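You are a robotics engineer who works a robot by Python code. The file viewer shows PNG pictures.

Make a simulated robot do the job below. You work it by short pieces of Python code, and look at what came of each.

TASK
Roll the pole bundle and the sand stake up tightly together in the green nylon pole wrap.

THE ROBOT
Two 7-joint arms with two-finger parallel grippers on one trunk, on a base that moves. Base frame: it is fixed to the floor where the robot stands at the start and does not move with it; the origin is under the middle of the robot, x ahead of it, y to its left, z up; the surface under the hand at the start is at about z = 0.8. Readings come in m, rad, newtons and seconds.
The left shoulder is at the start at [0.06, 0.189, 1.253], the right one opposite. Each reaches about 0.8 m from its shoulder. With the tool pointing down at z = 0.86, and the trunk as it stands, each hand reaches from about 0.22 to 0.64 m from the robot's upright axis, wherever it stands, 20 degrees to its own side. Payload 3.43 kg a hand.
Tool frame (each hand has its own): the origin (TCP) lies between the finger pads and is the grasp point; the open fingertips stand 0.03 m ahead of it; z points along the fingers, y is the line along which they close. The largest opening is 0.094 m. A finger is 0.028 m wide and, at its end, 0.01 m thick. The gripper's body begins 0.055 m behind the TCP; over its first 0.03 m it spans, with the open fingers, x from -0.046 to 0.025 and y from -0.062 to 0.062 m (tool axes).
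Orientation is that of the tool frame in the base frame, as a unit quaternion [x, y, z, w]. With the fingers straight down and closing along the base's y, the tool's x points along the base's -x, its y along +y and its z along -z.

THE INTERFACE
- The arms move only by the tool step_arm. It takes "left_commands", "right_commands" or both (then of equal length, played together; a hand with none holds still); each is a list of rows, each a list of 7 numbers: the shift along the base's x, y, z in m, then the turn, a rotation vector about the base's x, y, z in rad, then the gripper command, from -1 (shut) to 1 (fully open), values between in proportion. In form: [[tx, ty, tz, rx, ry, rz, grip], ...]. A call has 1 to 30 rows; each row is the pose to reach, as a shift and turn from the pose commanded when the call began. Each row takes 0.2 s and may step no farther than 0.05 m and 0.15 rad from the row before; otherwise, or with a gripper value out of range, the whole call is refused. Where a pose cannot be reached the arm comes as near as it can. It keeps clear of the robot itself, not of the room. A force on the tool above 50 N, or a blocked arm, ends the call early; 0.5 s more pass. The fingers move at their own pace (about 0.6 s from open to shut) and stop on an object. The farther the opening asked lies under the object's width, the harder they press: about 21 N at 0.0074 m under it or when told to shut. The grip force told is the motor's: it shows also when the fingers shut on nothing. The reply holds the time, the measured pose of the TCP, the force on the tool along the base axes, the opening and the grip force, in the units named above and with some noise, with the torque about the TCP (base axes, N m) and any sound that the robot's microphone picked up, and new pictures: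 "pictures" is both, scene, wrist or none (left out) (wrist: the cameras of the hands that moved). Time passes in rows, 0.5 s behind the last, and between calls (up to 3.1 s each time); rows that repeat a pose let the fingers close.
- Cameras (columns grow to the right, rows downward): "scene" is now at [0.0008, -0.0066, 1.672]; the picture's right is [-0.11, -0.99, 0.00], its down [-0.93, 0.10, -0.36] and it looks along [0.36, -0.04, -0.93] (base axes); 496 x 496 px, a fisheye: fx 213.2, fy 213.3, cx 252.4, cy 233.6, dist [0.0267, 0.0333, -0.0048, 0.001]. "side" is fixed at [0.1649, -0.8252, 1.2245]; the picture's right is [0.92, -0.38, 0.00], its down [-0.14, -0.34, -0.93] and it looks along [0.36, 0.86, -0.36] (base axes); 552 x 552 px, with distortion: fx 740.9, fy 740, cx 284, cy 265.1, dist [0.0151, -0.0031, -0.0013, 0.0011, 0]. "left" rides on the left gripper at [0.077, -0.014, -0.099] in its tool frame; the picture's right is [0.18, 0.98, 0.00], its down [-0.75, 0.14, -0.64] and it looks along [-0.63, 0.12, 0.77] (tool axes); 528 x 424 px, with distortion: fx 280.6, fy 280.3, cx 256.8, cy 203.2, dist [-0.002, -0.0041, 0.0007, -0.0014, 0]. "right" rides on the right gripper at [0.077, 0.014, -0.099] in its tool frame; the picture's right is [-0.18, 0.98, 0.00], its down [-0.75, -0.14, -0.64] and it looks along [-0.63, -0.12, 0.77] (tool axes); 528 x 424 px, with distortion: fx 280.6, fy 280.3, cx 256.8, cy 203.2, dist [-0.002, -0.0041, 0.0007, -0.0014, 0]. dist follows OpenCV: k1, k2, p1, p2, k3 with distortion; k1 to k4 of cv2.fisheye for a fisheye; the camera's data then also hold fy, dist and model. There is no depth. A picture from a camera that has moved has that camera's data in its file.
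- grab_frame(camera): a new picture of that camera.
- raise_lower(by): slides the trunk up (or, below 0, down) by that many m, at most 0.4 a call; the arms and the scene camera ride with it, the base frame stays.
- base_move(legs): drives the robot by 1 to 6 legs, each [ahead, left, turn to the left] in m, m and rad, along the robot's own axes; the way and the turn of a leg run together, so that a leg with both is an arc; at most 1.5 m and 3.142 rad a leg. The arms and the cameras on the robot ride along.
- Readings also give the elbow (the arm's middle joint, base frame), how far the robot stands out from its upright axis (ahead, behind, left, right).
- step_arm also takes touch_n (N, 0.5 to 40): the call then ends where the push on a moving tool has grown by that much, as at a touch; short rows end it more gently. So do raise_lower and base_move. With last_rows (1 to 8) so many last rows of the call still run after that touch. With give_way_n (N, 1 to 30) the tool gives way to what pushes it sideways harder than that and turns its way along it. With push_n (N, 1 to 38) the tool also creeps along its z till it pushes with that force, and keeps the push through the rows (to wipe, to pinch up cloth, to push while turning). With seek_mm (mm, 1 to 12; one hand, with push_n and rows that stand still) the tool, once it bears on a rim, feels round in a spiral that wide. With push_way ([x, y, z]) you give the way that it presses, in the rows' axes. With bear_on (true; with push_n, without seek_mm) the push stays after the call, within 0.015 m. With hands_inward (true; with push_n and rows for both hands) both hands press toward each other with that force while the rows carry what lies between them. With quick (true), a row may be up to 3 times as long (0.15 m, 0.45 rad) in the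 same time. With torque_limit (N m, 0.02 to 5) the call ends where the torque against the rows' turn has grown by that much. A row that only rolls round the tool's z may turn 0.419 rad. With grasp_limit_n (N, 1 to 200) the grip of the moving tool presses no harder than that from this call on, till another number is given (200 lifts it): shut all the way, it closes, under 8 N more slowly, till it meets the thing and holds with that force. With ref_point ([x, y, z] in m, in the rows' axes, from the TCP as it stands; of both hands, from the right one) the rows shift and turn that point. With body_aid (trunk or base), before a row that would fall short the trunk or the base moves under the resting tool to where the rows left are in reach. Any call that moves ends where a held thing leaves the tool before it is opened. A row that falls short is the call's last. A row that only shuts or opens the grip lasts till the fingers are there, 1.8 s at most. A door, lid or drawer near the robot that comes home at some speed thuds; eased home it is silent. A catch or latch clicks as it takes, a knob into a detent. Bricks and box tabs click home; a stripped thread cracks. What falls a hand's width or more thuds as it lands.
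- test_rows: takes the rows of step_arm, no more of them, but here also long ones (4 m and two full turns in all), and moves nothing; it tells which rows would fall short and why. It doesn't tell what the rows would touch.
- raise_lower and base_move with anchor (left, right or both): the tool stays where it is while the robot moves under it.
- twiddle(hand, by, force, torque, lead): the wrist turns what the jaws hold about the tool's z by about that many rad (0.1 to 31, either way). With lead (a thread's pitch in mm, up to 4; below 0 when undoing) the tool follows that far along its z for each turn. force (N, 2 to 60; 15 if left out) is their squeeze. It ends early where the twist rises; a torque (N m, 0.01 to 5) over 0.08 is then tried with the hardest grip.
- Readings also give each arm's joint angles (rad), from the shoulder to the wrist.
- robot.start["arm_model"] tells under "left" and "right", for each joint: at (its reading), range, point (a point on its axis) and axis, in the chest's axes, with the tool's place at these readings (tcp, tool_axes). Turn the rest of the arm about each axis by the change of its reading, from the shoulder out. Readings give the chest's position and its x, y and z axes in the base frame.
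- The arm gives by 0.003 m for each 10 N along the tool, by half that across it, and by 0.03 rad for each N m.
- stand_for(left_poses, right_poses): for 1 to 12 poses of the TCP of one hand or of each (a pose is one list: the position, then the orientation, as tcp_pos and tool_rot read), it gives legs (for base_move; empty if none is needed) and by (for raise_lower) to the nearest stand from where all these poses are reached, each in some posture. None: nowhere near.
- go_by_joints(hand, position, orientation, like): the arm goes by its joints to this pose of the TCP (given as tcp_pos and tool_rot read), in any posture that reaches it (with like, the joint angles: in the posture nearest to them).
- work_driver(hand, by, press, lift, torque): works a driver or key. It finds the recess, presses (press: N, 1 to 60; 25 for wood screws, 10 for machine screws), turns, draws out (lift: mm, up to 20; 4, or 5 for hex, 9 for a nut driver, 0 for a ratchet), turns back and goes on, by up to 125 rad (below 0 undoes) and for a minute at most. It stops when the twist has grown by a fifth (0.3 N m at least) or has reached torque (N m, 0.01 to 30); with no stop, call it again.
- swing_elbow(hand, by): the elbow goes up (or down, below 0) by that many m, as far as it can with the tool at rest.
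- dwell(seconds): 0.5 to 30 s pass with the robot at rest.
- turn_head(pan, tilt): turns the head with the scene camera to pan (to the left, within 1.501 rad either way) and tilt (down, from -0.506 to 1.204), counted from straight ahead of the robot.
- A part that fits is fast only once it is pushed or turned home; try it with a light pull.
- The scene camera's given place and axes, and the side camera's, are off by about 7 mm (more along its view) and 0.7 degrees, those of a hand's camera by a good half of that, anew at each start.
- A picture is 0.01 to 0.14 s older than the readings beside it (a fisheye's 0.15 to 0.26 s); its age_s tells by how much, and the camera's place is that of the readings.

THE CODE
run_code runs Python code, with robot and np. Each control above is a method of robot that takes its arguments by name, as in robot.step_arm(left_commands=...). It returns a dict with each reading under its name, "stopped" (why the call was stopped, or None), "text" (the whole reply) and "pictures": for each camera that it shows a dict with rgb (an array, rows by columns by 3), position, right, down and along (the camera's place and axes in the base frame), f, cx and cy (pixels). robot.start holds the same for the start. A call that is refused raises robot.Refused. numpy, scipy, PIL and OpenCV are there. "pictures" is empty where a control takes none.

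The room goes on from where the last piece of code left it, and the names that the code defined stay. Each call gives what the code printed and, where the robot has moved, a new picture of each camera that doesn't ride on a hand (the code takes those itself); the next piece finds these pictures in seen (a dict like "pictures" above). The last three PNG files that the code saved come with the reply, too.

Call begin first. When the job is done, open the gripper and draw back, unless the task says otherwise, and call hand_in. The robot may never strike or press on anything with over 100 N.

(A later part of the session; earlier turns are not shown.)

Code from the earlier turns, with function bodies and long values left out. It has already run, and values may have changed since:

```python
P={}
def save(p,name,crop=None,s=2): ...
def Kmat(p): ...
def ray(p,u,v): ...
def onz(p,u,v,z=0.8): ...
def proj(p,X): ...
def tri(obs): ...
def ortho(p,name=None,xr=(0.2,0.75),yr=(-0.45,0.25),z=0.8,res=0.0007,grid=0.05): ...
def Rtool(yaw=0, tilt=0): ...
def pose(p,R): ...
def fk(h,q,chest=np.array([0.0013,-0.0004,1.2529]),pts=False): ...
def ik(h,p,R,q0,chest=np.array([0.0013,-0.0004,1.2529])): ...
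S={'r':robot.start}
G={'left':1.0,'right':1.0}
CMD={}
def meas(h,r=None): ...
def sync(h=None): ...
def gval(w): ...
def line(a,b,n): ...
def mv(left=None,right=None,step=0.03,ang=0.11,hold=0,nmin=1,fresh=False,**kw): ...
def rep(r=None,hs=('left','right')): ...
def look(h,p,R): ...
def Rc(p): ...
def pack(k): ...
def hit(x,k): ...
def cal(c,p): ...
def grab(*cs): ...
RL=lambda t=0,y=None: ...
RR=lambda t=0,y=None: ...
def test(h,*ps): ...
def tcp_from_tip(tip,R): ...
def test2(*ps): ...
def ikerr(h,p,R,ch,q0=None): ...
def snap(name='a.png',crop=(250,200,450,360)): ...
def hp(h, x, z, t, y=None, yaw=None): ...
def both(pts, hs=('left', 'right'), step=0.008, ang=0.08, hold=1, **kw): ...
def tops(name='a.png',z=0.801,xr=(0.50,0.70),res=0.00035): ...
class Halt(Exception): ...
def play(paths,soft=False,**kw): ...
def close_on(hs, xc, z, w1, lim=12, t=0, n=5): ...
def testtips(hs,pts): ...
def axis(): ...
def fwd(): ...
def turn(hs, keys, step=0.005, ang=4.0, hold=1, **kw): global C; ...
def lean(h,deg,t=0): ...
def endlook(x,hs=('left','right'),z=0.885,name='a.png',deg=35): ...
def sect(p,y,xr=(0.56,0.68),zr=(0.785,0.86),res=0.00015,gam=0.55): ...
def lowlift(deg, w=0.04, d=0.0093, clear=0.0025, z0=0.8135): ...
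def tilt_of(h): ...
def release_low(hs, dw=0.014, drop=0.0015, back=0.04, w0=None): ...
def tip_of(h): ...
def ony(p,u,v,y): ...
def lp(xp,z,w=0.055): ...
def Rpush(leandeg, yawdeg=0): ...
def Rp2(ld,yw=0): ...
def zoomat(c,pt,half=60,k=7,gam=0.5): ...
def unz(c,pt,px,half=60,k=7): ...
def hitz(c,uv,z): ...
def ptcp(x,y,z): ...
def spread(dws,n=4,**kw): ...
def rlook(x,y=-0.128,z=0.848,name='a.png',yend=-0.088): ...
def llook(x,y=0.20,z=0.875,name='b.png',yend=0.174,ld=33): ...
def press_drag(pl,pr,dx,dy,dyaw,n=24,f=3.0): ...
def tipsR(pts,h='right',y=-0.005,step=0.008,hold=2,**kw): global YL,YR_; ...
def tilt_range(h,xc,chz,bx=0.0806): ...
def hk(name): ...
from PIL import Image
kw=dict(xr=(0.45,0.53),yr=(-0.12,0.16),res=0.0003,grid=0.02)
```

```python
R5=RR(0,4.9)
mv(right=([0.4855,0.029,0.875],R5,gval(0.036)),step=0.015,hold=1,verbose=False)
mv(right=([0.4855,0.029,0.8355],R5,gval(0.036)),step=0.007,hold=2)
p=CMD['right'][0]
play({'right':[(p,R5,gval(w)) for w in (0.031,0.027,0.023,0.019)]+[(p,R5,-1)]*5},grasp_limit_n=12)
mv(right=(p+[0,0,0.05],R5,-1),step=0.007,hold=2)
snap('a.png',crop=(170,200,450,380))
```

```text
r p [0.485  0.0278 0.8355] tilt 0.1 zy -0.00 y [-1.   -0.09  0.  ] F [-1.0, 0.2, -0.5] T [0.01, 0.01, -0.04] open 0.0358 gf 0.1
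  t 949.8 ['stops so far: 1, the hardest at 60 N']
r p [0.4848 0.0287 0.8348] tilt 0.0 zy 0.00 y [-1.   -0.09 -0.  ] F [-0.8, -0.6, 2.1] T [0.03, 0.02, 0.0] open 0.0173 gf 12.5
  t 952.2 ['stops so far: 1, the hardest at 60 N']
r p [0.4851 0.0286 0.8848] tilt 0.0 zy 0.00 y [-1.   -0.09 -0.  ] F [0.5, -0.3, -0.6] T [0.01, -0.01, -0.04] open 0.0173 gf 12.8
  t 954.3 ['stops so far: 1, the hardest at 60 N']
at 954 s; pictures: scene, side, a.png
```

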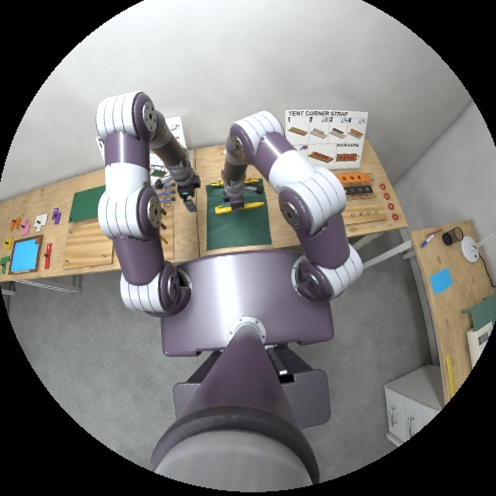

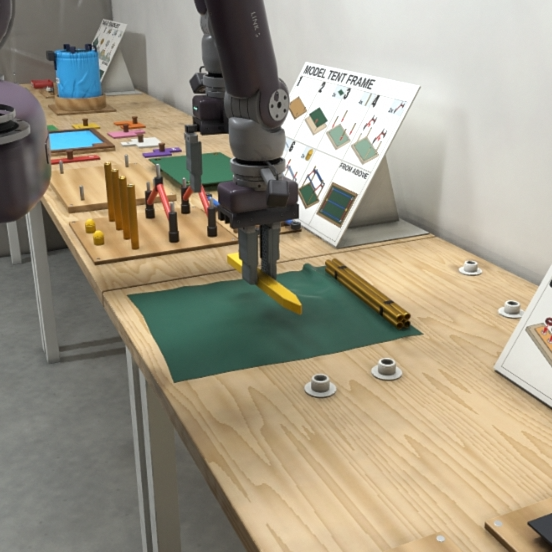

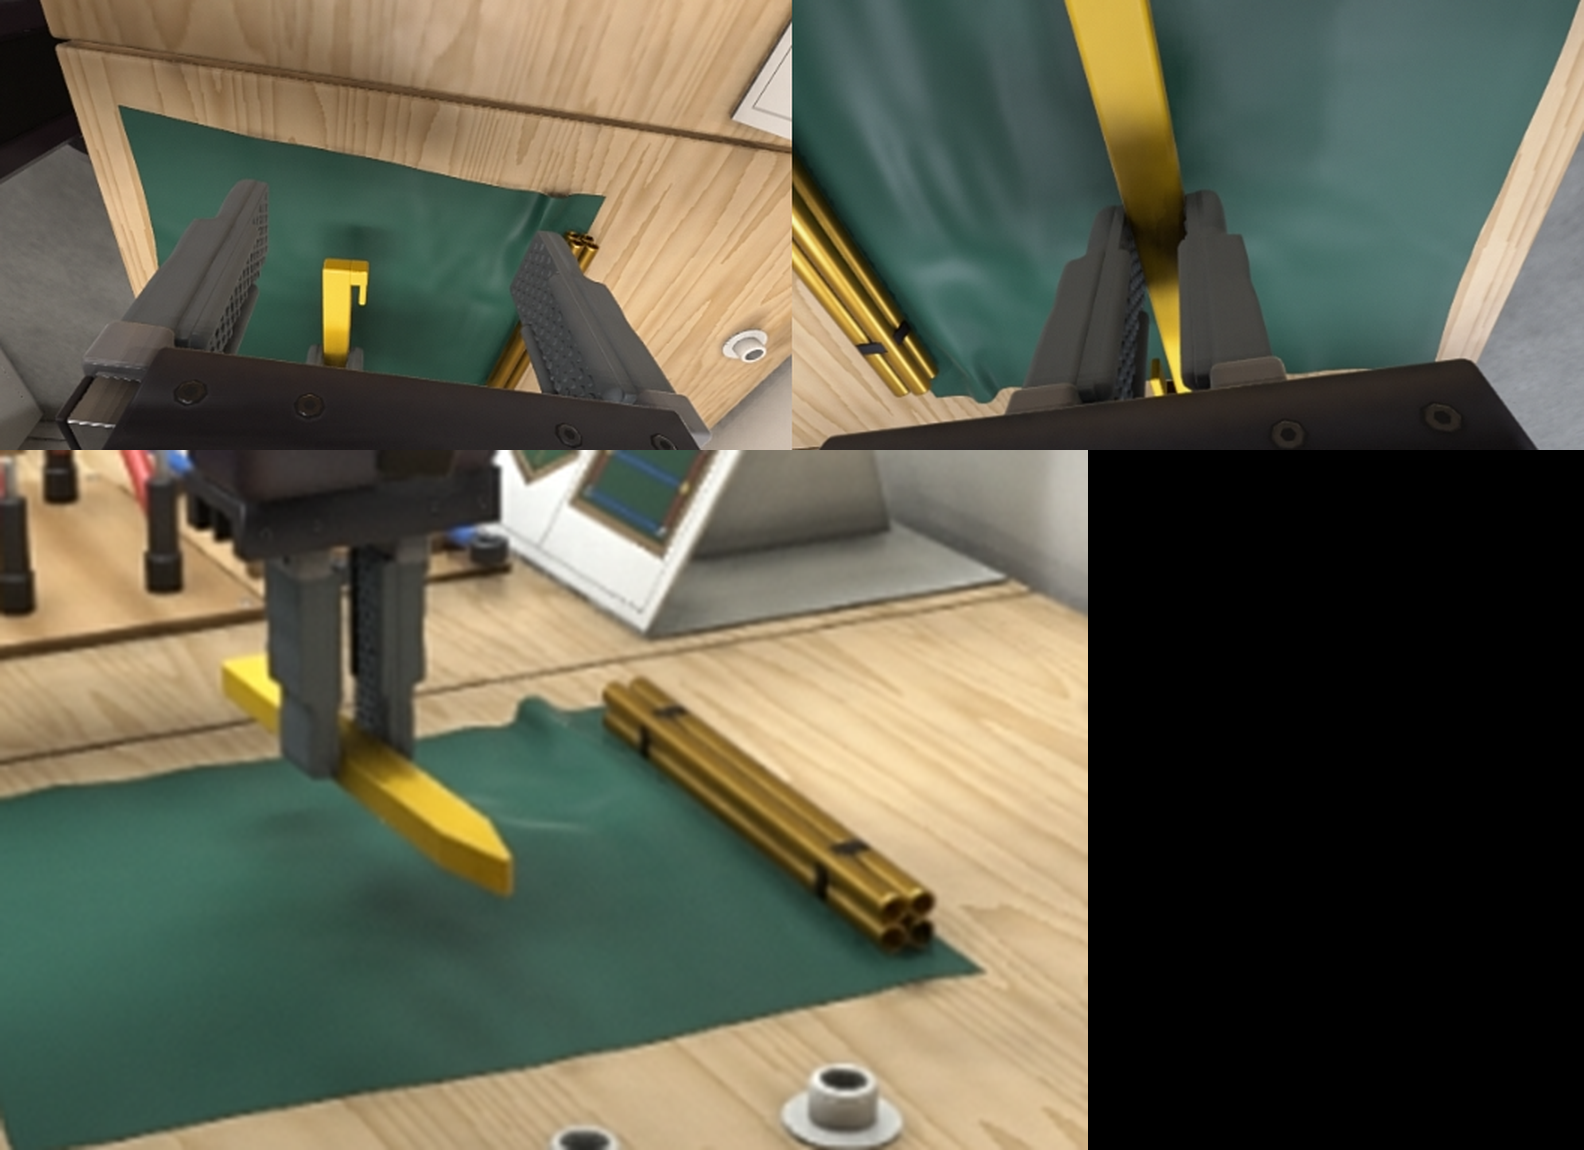

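```python
R7=RR(0,0.7)
mv(left=([0.635,0.175,0.95],RL(),1),right=([0.644,0.043,0.885],R7,-1),step=0.012,verbose=False)
mv(right=([0.644,0.043,0.8645],R7,-1),step=0.005,hold=3)
grab('left','right','side')
kw=dict(xr=(0.615,0.68),yr=(-0.10,0.16),res=0.00022,grid=0.02)
Image.fromarray(np.vstack([ortho(P['left'],z=0.8435,**kw),ortho(P['left'],z=0.822,**kw),ortho(P['right'],z=0.8435,**kw),ortho(P['right'],z=0.822,**kw)])).save('a.png')
snap('b.png',crop=(280,200,460,360))
```

```text
r p [0.6448 0.0426 0.8632] tilt -0.2 zy 0.00 y [-1.   -0.02 -0.  ] F [0.4, 0.1, 0.4] T [0.0, 0.04, 0.01] open 0.0173 gf 12.2
  t 959.4 ['stops so far: 1, the hardest at 60 N']
at 959 s; pictures: scene, side, a.png, b.png
```

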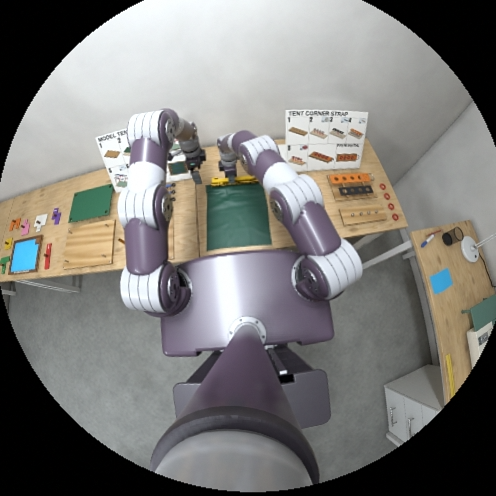

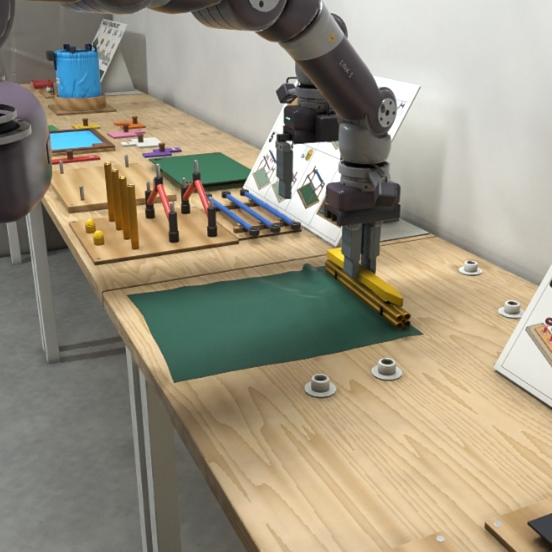

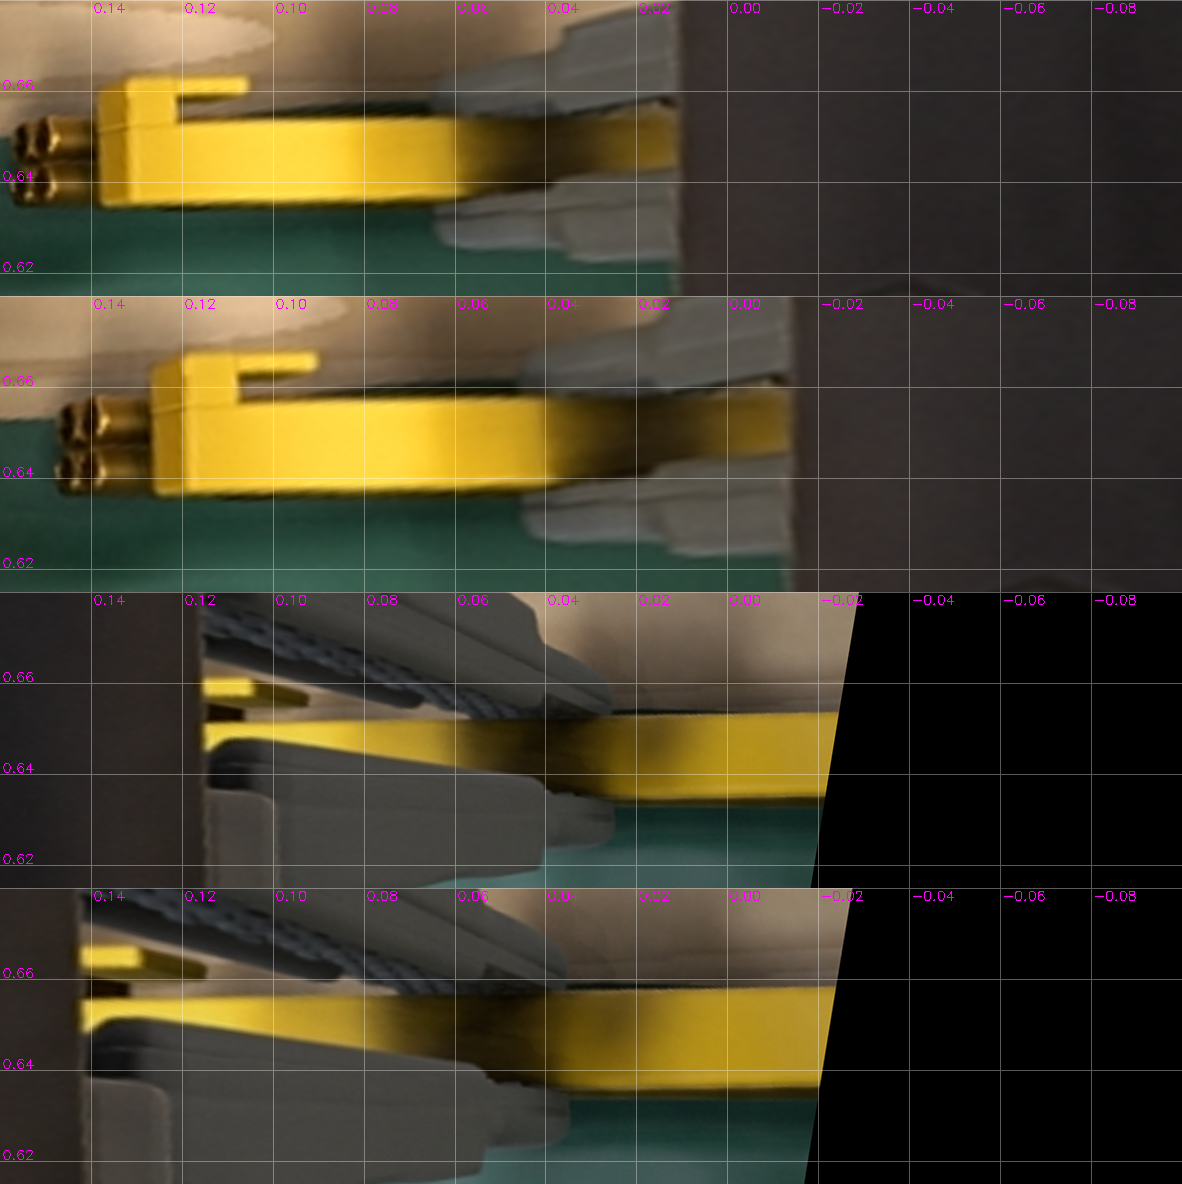

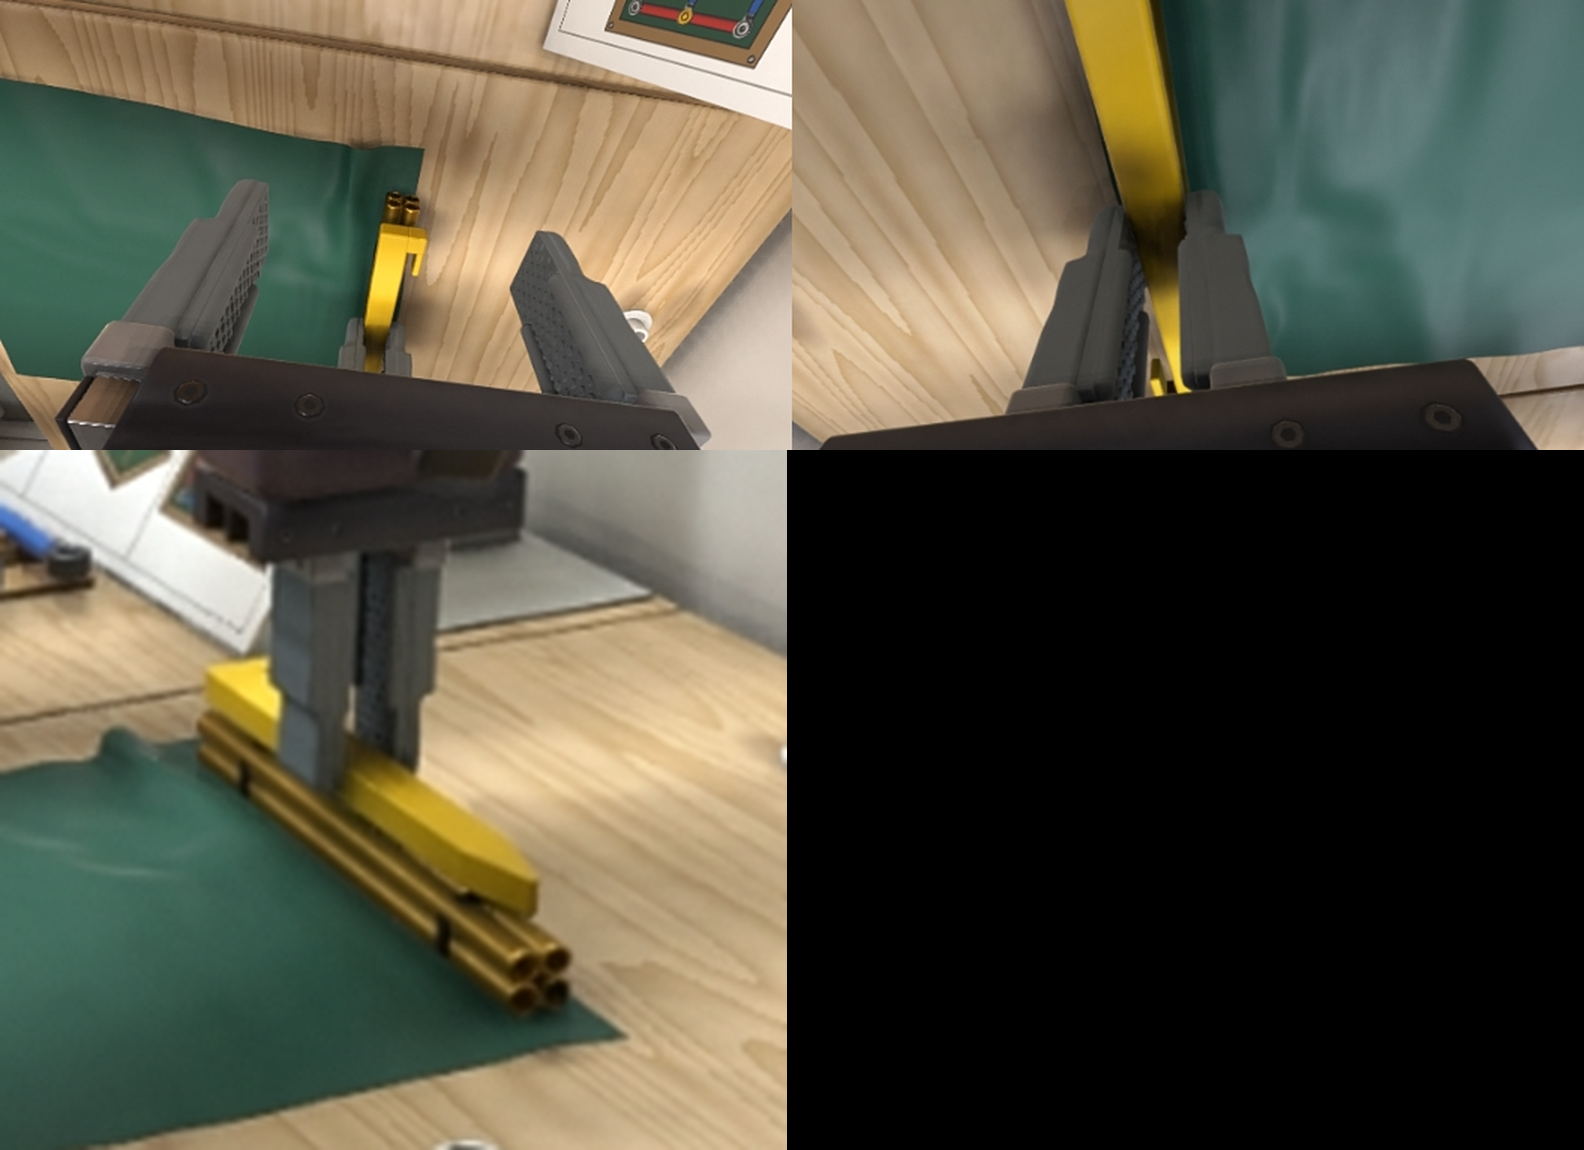

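```python
R7=RR(0,0.8)
mv(right=([0.6432,0.043,0.8625],R7,-1),step=0.002,hold=1,verbose=False)
mv(right=([0.6432,0.043,0.856],R7,-1),step=0.0008,touch_n=1.5)
print(CMD['right'][0])
```

```text
!! ended early/off 0.0027
r p [0.6429 0.0419 0.8585] tilt -0.2 zy 0.00 y [-1.   -0.02 -0.  ] F [0.2, 0.8, 1.5] T [-0.05, 0.0, 0.03] open 0.0173 gf 12.2
  t 961.7 ['stops so far: 1, the hardest at 60 N', "stopped in row 5 (right hand): the force on the tool changed by as much as was asked; the commanded pose now lies on the row's line, as far along as the tool got"]
[0.6429 0.0419 0.8585]
at 962 s; pictures: scene, side
```

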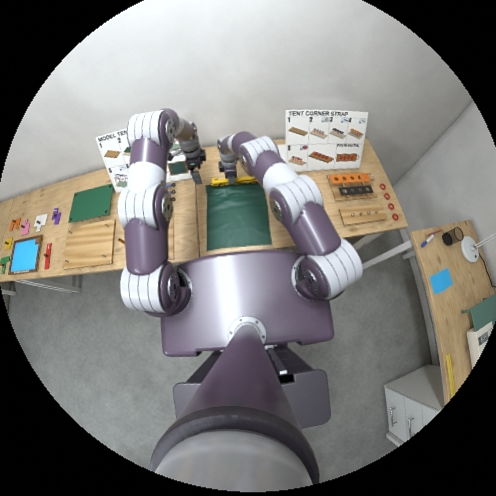

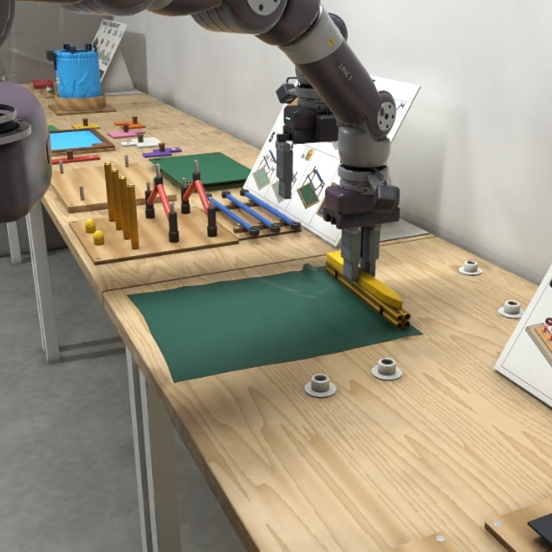

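```python
p,R=CMD['right']
play({'right':[(p,R,gval(w)) for w in (0.016,0.020,0.024,0.028,0.034,0.040,0.040)]})
mv(right=(p+[0,0,0.035],R,None),step=0.007,verbose=False)
mv(right=([0.635,-0.075,0.93],RR(),1),step=0.02,hold=2)
grab('left','right','side')
kw=dict(xr=(0.615,0.68),yr=(-0.10,0.16),res=0.00022,grid=0.02)
Image.fromarray(np.vstack([ortho(P['left'],z=0.8375,**kw),ortho(P['left'],z=0.822,**kw),ortho(P['right'],z=0.8375,**kw),ortho(P['right'],z=0.822,**kw)])).save('a.png')
snap('b.png',crop=(280,200,460,360))
```

```text
r p [0.6431 0.0423 0.8584] tilt -0.2 zy -0.00 y [-1.   -0.02 -0.  ] F [0.1, 0.5, -0.5] T [0.01, 0.02, 0.01] open 0.0405 gf 0.1
  t 963.8 ['stops so far: 1, the hardest at 60 N']
r p [ 0.6357 -0.075   0.9312] tilt -0.0 zy 0.01 y [-1.  0.  0.] F [0.2, 0.1, 0.0] T [0.0, 0.01, 0.03] open 0.0939 gf 0.1
  t 967.4 ['stops so far: 1, the hardest at 60 N']
at 967 s; pictures: scene, side, a.png, b.png
```

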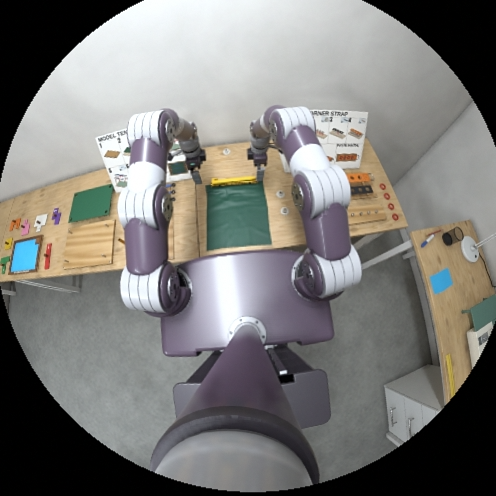

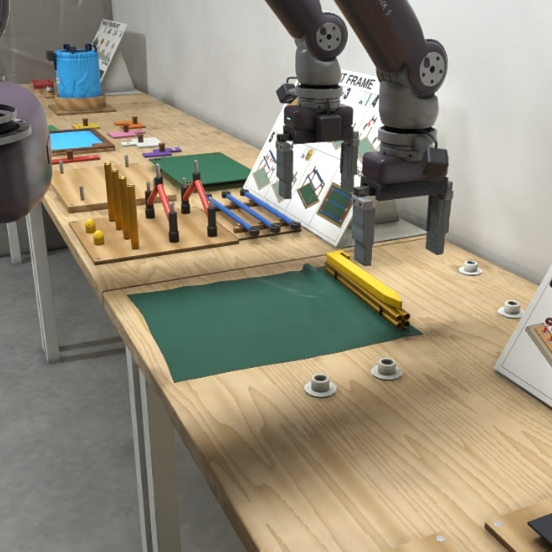

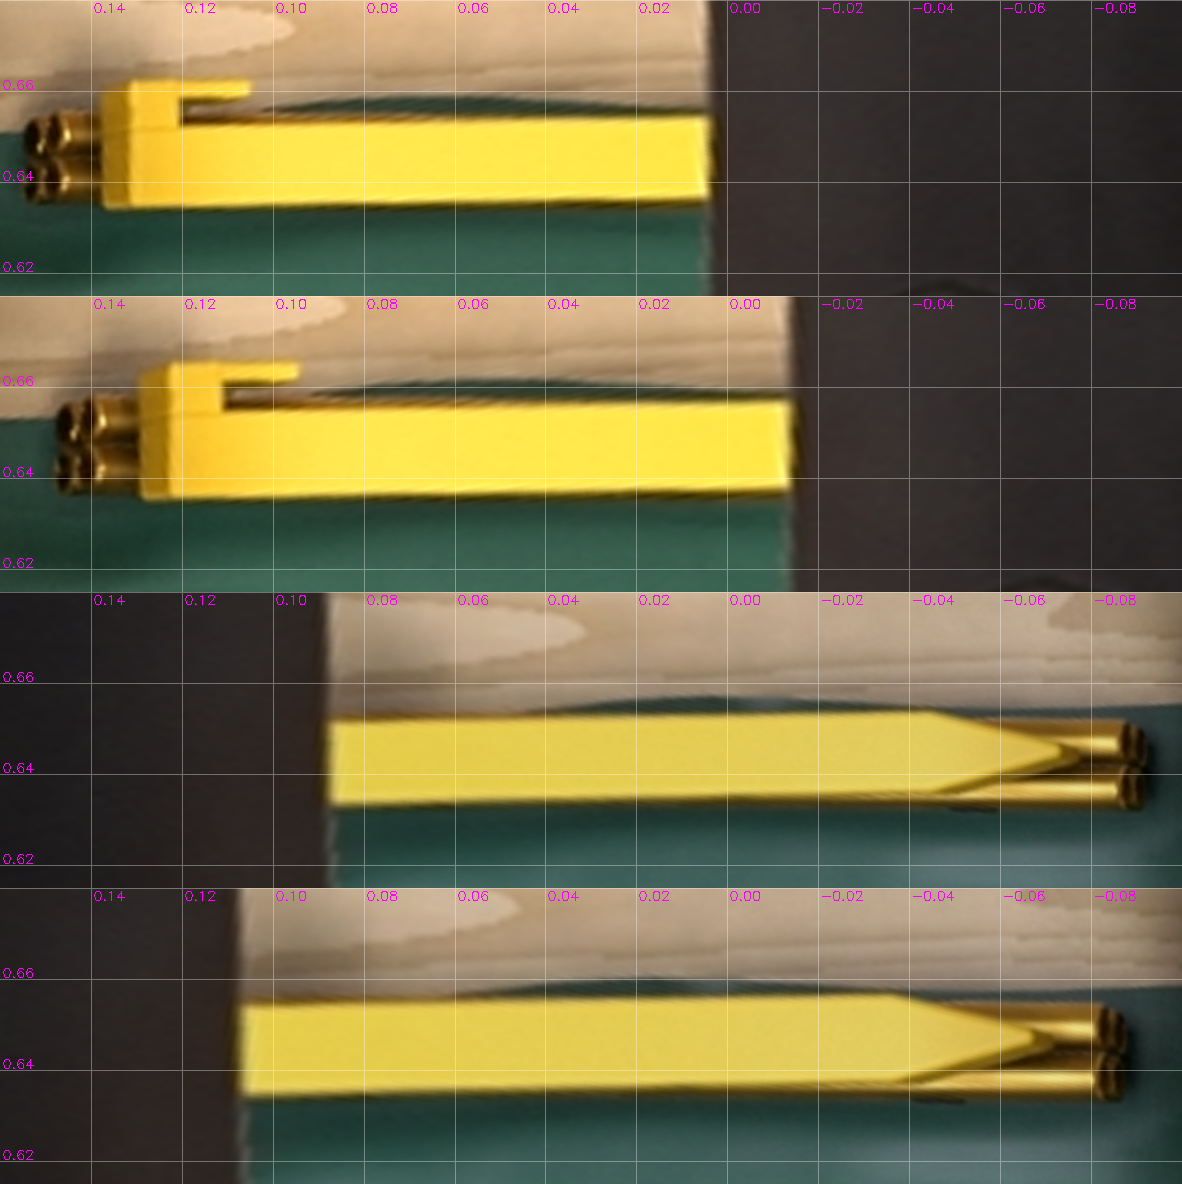

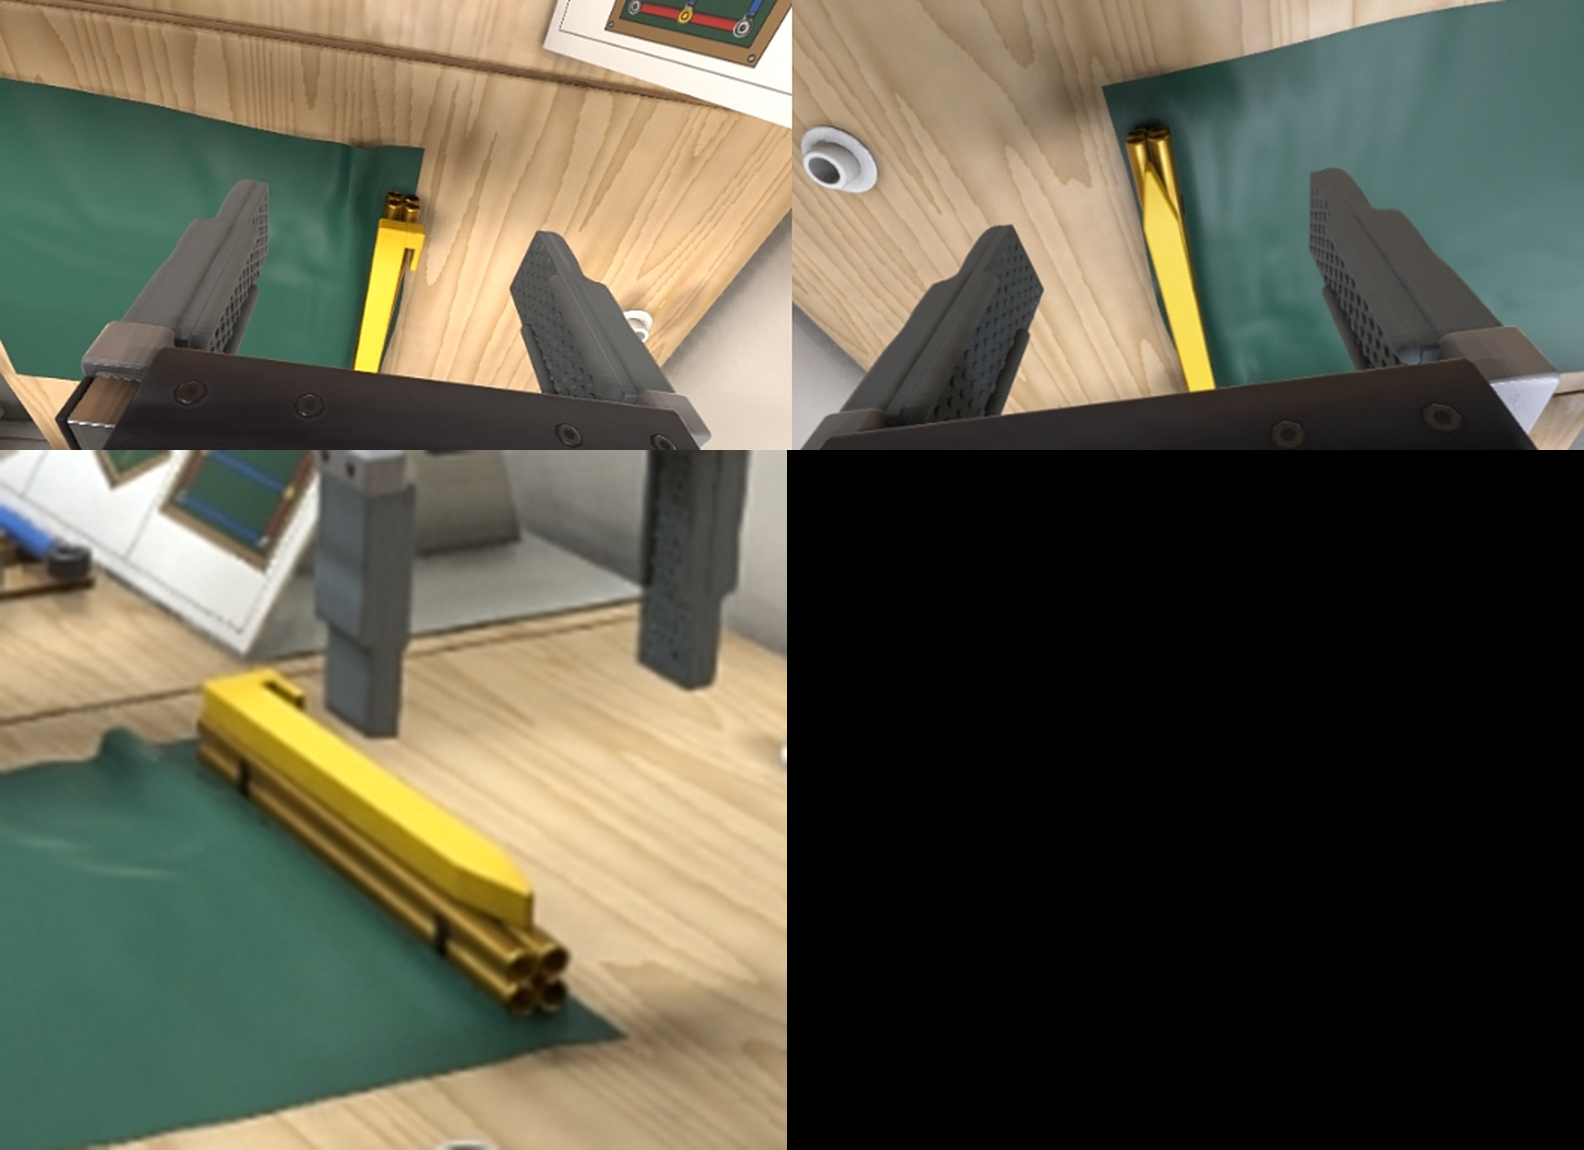

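```python
YAW=0; YL=0.098; YR_=-0.038
mv(left=([0.50,0.12,0.95],RL(),gval(0.05)),right=([0.50,-0.05,0.95],RR(),gval(0.05)),step=0.025,verbose=False)
both([(0.345,0.875,0,gval(0.05))],step=0.02,hold=3)
grab('left','right')
tops('a.png',xr=(0.29,0.42),res=0.0003)
testtips(('left','right'),[(0.345,0.80,0),(0.33,0.95,0),(0.33,1.0,0),(0.42,1.05,0),(0.55,1.08,0),(0.62,1.05,0),(0.67,1.0,0),(0.67,0.9,0),(0.67,0.85,0)])
testtips(('left','right'),[(0.55,1.08,0),(0.62,1.05,-20),(0.70,1.0,-40),(0.75,0.9,-45),(0.77,0.84,-45),(0.79,0.83,-45)])
```

```text
l p [0.3449 0.0966 0.9057] tilt 0.5 zy 0.00 y [ 1.   -0.01 -0.01] F [-0.3, 0.4, -0.8] T [0.01, -0.03, -0.04] open 0.0508 gf 0.0
r p [ 0.3452 -0.036   0.9054] tilt -0.0 zy 0.00 y [-1.  0.  0.] F [-0.7, -0.4, 0.4] T [-0.01, 0.0, -0.01] open 0.05 gf 0.1
  t 972.4 ['stops so far: 1, the hardest at 60 N']
left hand would fall short: row 7 (row 7: joint 6 at its end (1 is at the shoulder); short by 0.07 m and 0.0 rad; another posture of the arm reaches the last pose; with body_aid the robot looks for a place from which the rows are in reach)
right hand would fall short: row 7 (row 7: joint 6 at its end (1 is at the shoulder); short by 0.059 m and 0.0 rad; another posture of the arm reaches the last pose; with body_aid the robot looks for a place from which the rows are in reach)
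every row is in reach
at 972 s; pictures: scene, side, a.png
```

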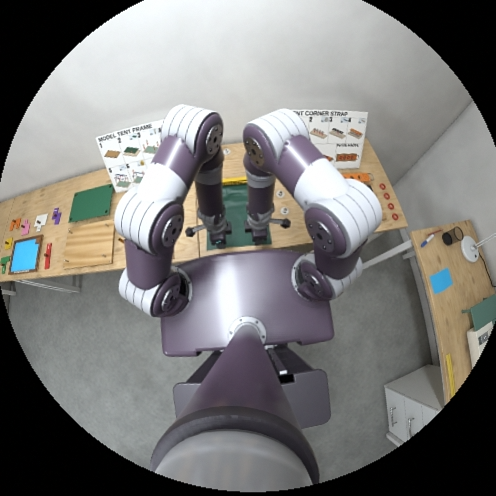

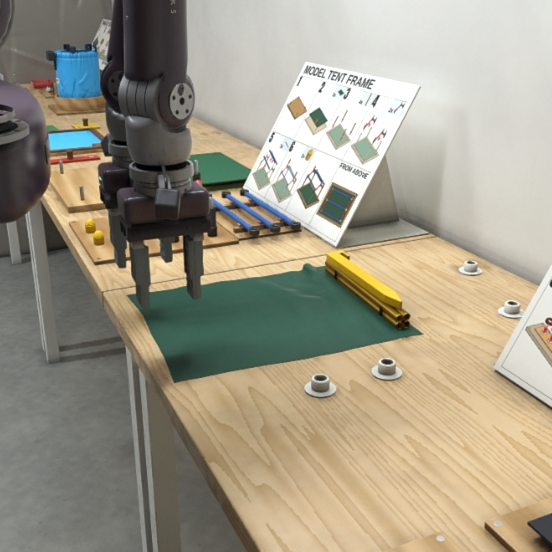

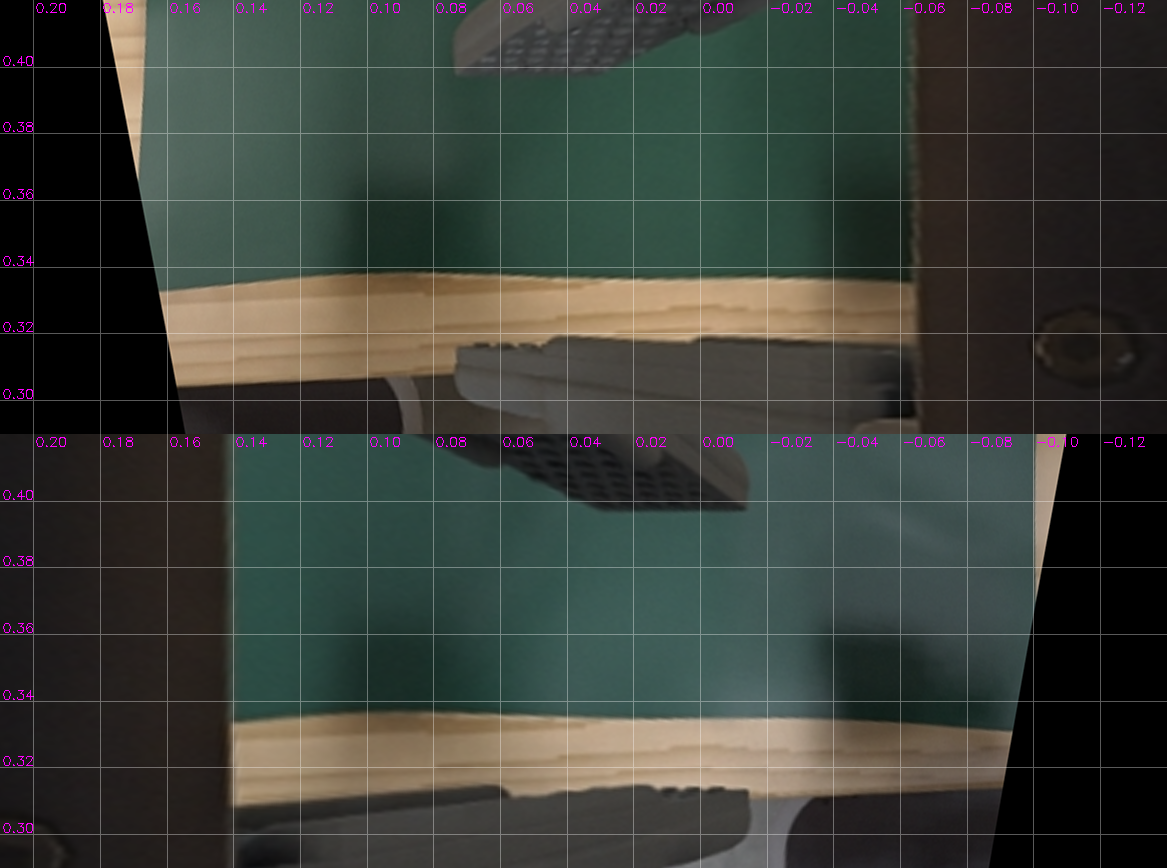

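```python
def pinch_edge(E,side=1,inn=0.020,w0=0.030,lim=10,f=2.5,yaw=None):
    # E: hand -> (edge x, y); the cloth lies on the +side of the edge
    Rs={h:(RL if h=='left' else RR)(0,yaw) for h in E}
    X=lambda h,w:E[h][0]+side*(inn-w/2)
    mv(**{h:([X(h,w0),E[h][1],0.842],Rs[h],gval(w0)) for h in E},step=0.012,hold=2,verbose=False)
    mv(**{h:([X(h,w0),E[h][1],0.832],Rs[h],gval(w0)) for h in E},step=0.003,hold=1,verbose=False)
    play({h:[(CMD[h][0],CMD[h][1],G[h])]*5 for h in E},push_n=f,verbose=False)
    ws=np.linspace(w0,0.002,8); paths={}
    for h in E:
        p0=CMD[h][0]
        L=[(p0+[X(h,w)-X(h,w0),0,0],CMD[h][1],gval(ws[max(k-1,0)])) for k,w in enumerate(ws)]
        paths[h]=L+[(L[-1][0],L[-1][1],-1)]*5
    return play(paths,push_n=f,grasp_limit_n=lim)
pinch_edge({'left':(0.337,0.098),'right':(0.335,-0.038)})
mv(**{h:(CMD[h][0]+[0.001,0,0.025],None,None) for h in('left','right')},step=0.006,hold=2)
snap('b.png',crop=(90,230,290,400))
```

```text
l p [0.3552 0.0971 0.8319] tilt 0.6 zy -0.00 y [ 1.   -0.01 -0.01] F [0.6, -0.9, 2.3] T [0.0, -0.01, 0.01] open 0.0021 gf 10.9
r p [ 0.3546 -0.0361  0.8313] tilt 0.1 zy 0.00 y [-1. -0.  0.] F [-0.4, -1.1, 2.0] T [-0.01, -0.02, 0.01] open 0.002 gf 10.4
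  t 980.9 ['stops so far: 1, the hardest at 60 N']
l p [0.3573 0.0968 0.8553] tilt 0.6 zy -0.00 y [ 1.   -0.01 -0.01] F [1.1, -0.2, -0.5] T [-0.01, 0.01, 0.02] open 0.0021 gf 10.7
r p [ 0.357  -0.0357  0.8553] tilt 0.1 zy 0.00 y [-1. -0.  0.] F [0.6, 0.0, -0.2] T [0.04, 0.04, 0.01] open 0.002 gf 10.6
  t 982.4 ['stops so far: 1, the hardest at 60 N']
at 983 s; pictures: scene, side, b.png
```

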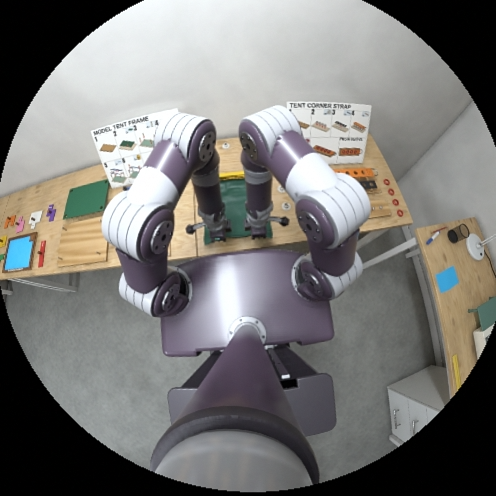

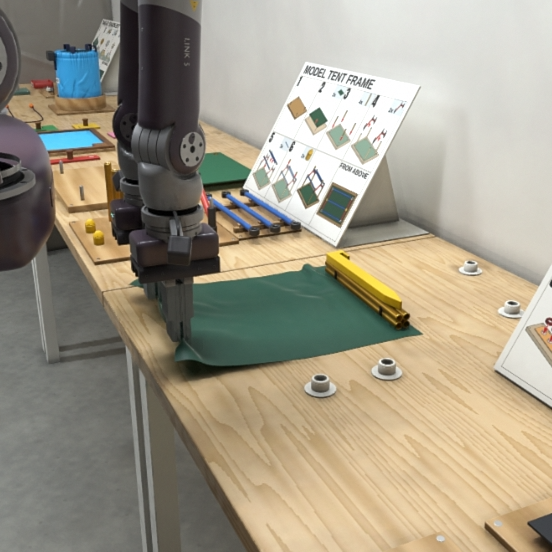

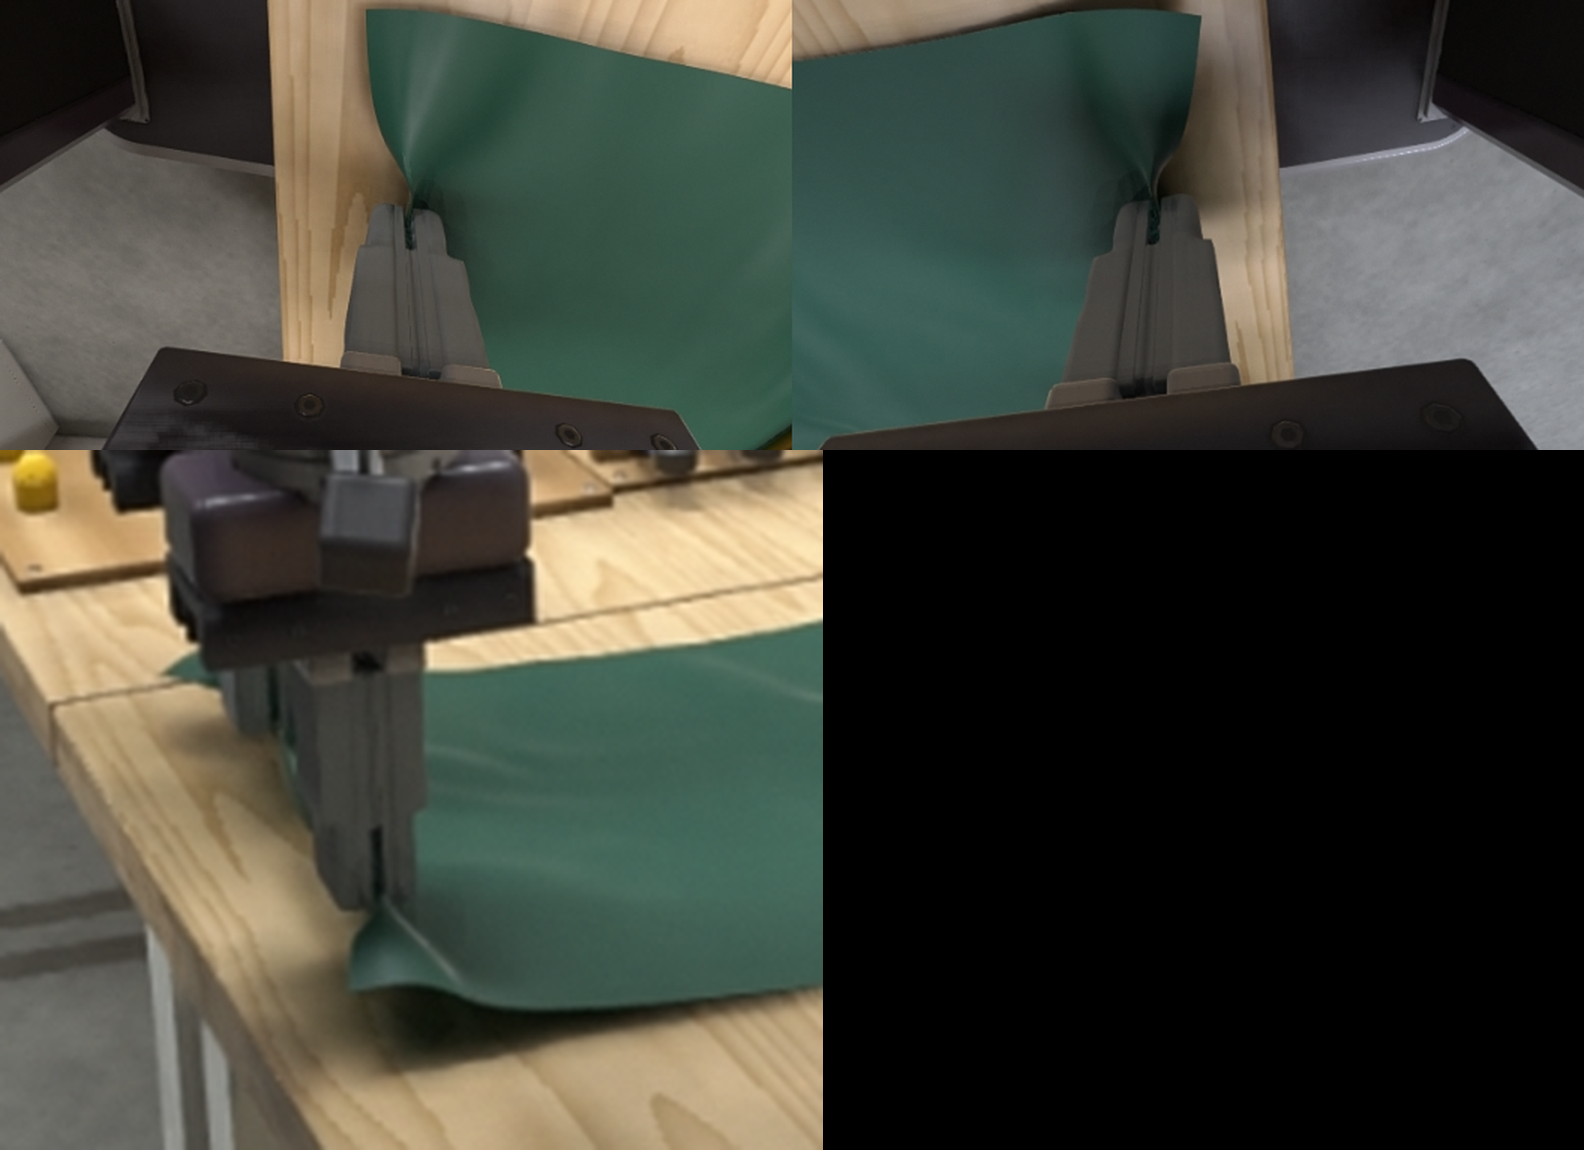

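```python
print(S['r'].keys())
print({k:v for k,v in S['r'].items() if 'chest' in k})
both([(0.355,0.85,0,-1),(0.33,0.87,0,-1),(0.33,0.93,0,-1)],step=0.005,hold=2)
grab('side'); Image.fromarray(P['side']['rgb']).crop((100,150,450,400)).resize((1400,1000),Image.LANCZOS).save('a.png')
```

```text
dict_keys(['stopped', 'text', 'time', 'left_tcp_pos', 'left_tool_rot', 'left_ft_force', 'left_mean force', 'left_wrist_torque', 'left_opening', 'left_finger_force', 'left_joint angles', 'left_elbow', 'right_tcp_pos', 'right_tool_rot', 'right_ft_force', 'right_mean force', 'right_wrist_torque', 'right_opening', 'right_finger_force', 'right_joint angles', 'right_elbow', "left joints allow a turn about the tool's z of", "right joints allow a turn about the tool's z of", 'trunk travel left (down, up)', 'robot x, y, heading', 'stands out', 'chest position', 'chest axes', 'head pan, tilt', 'stops so far', 'pictures'])
{'chest position': [0.0799, 0.0312, 1.1731], 'chest axes': [[1.0, 0.0001, -0.0013], [-0.0001, 1.0, 0.0], [0.0013, 0.0, 1.0]]}
l p [0.3298 0.0979 0.9577] tilt -0.2 zy -0.00 y [1.   0.01 0.  ] F [0.0, -3.4, 0.0] T [-0.11, -0.02, -0.01] open 0.0021 gf 11.1
r p [ 0.3303 -0.037   0.9584] tilt 0.2 zy 0.00 y [-1. -0.  0.] F [0.3, 3.8, -0.2] T [0.13, 0.01, 0.03] open 0.002 gf 10.9
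  t 988.4 ['stops so far: 1, the hardest at 60 N']
at 989 s; pictures: scene, side, a.png
```

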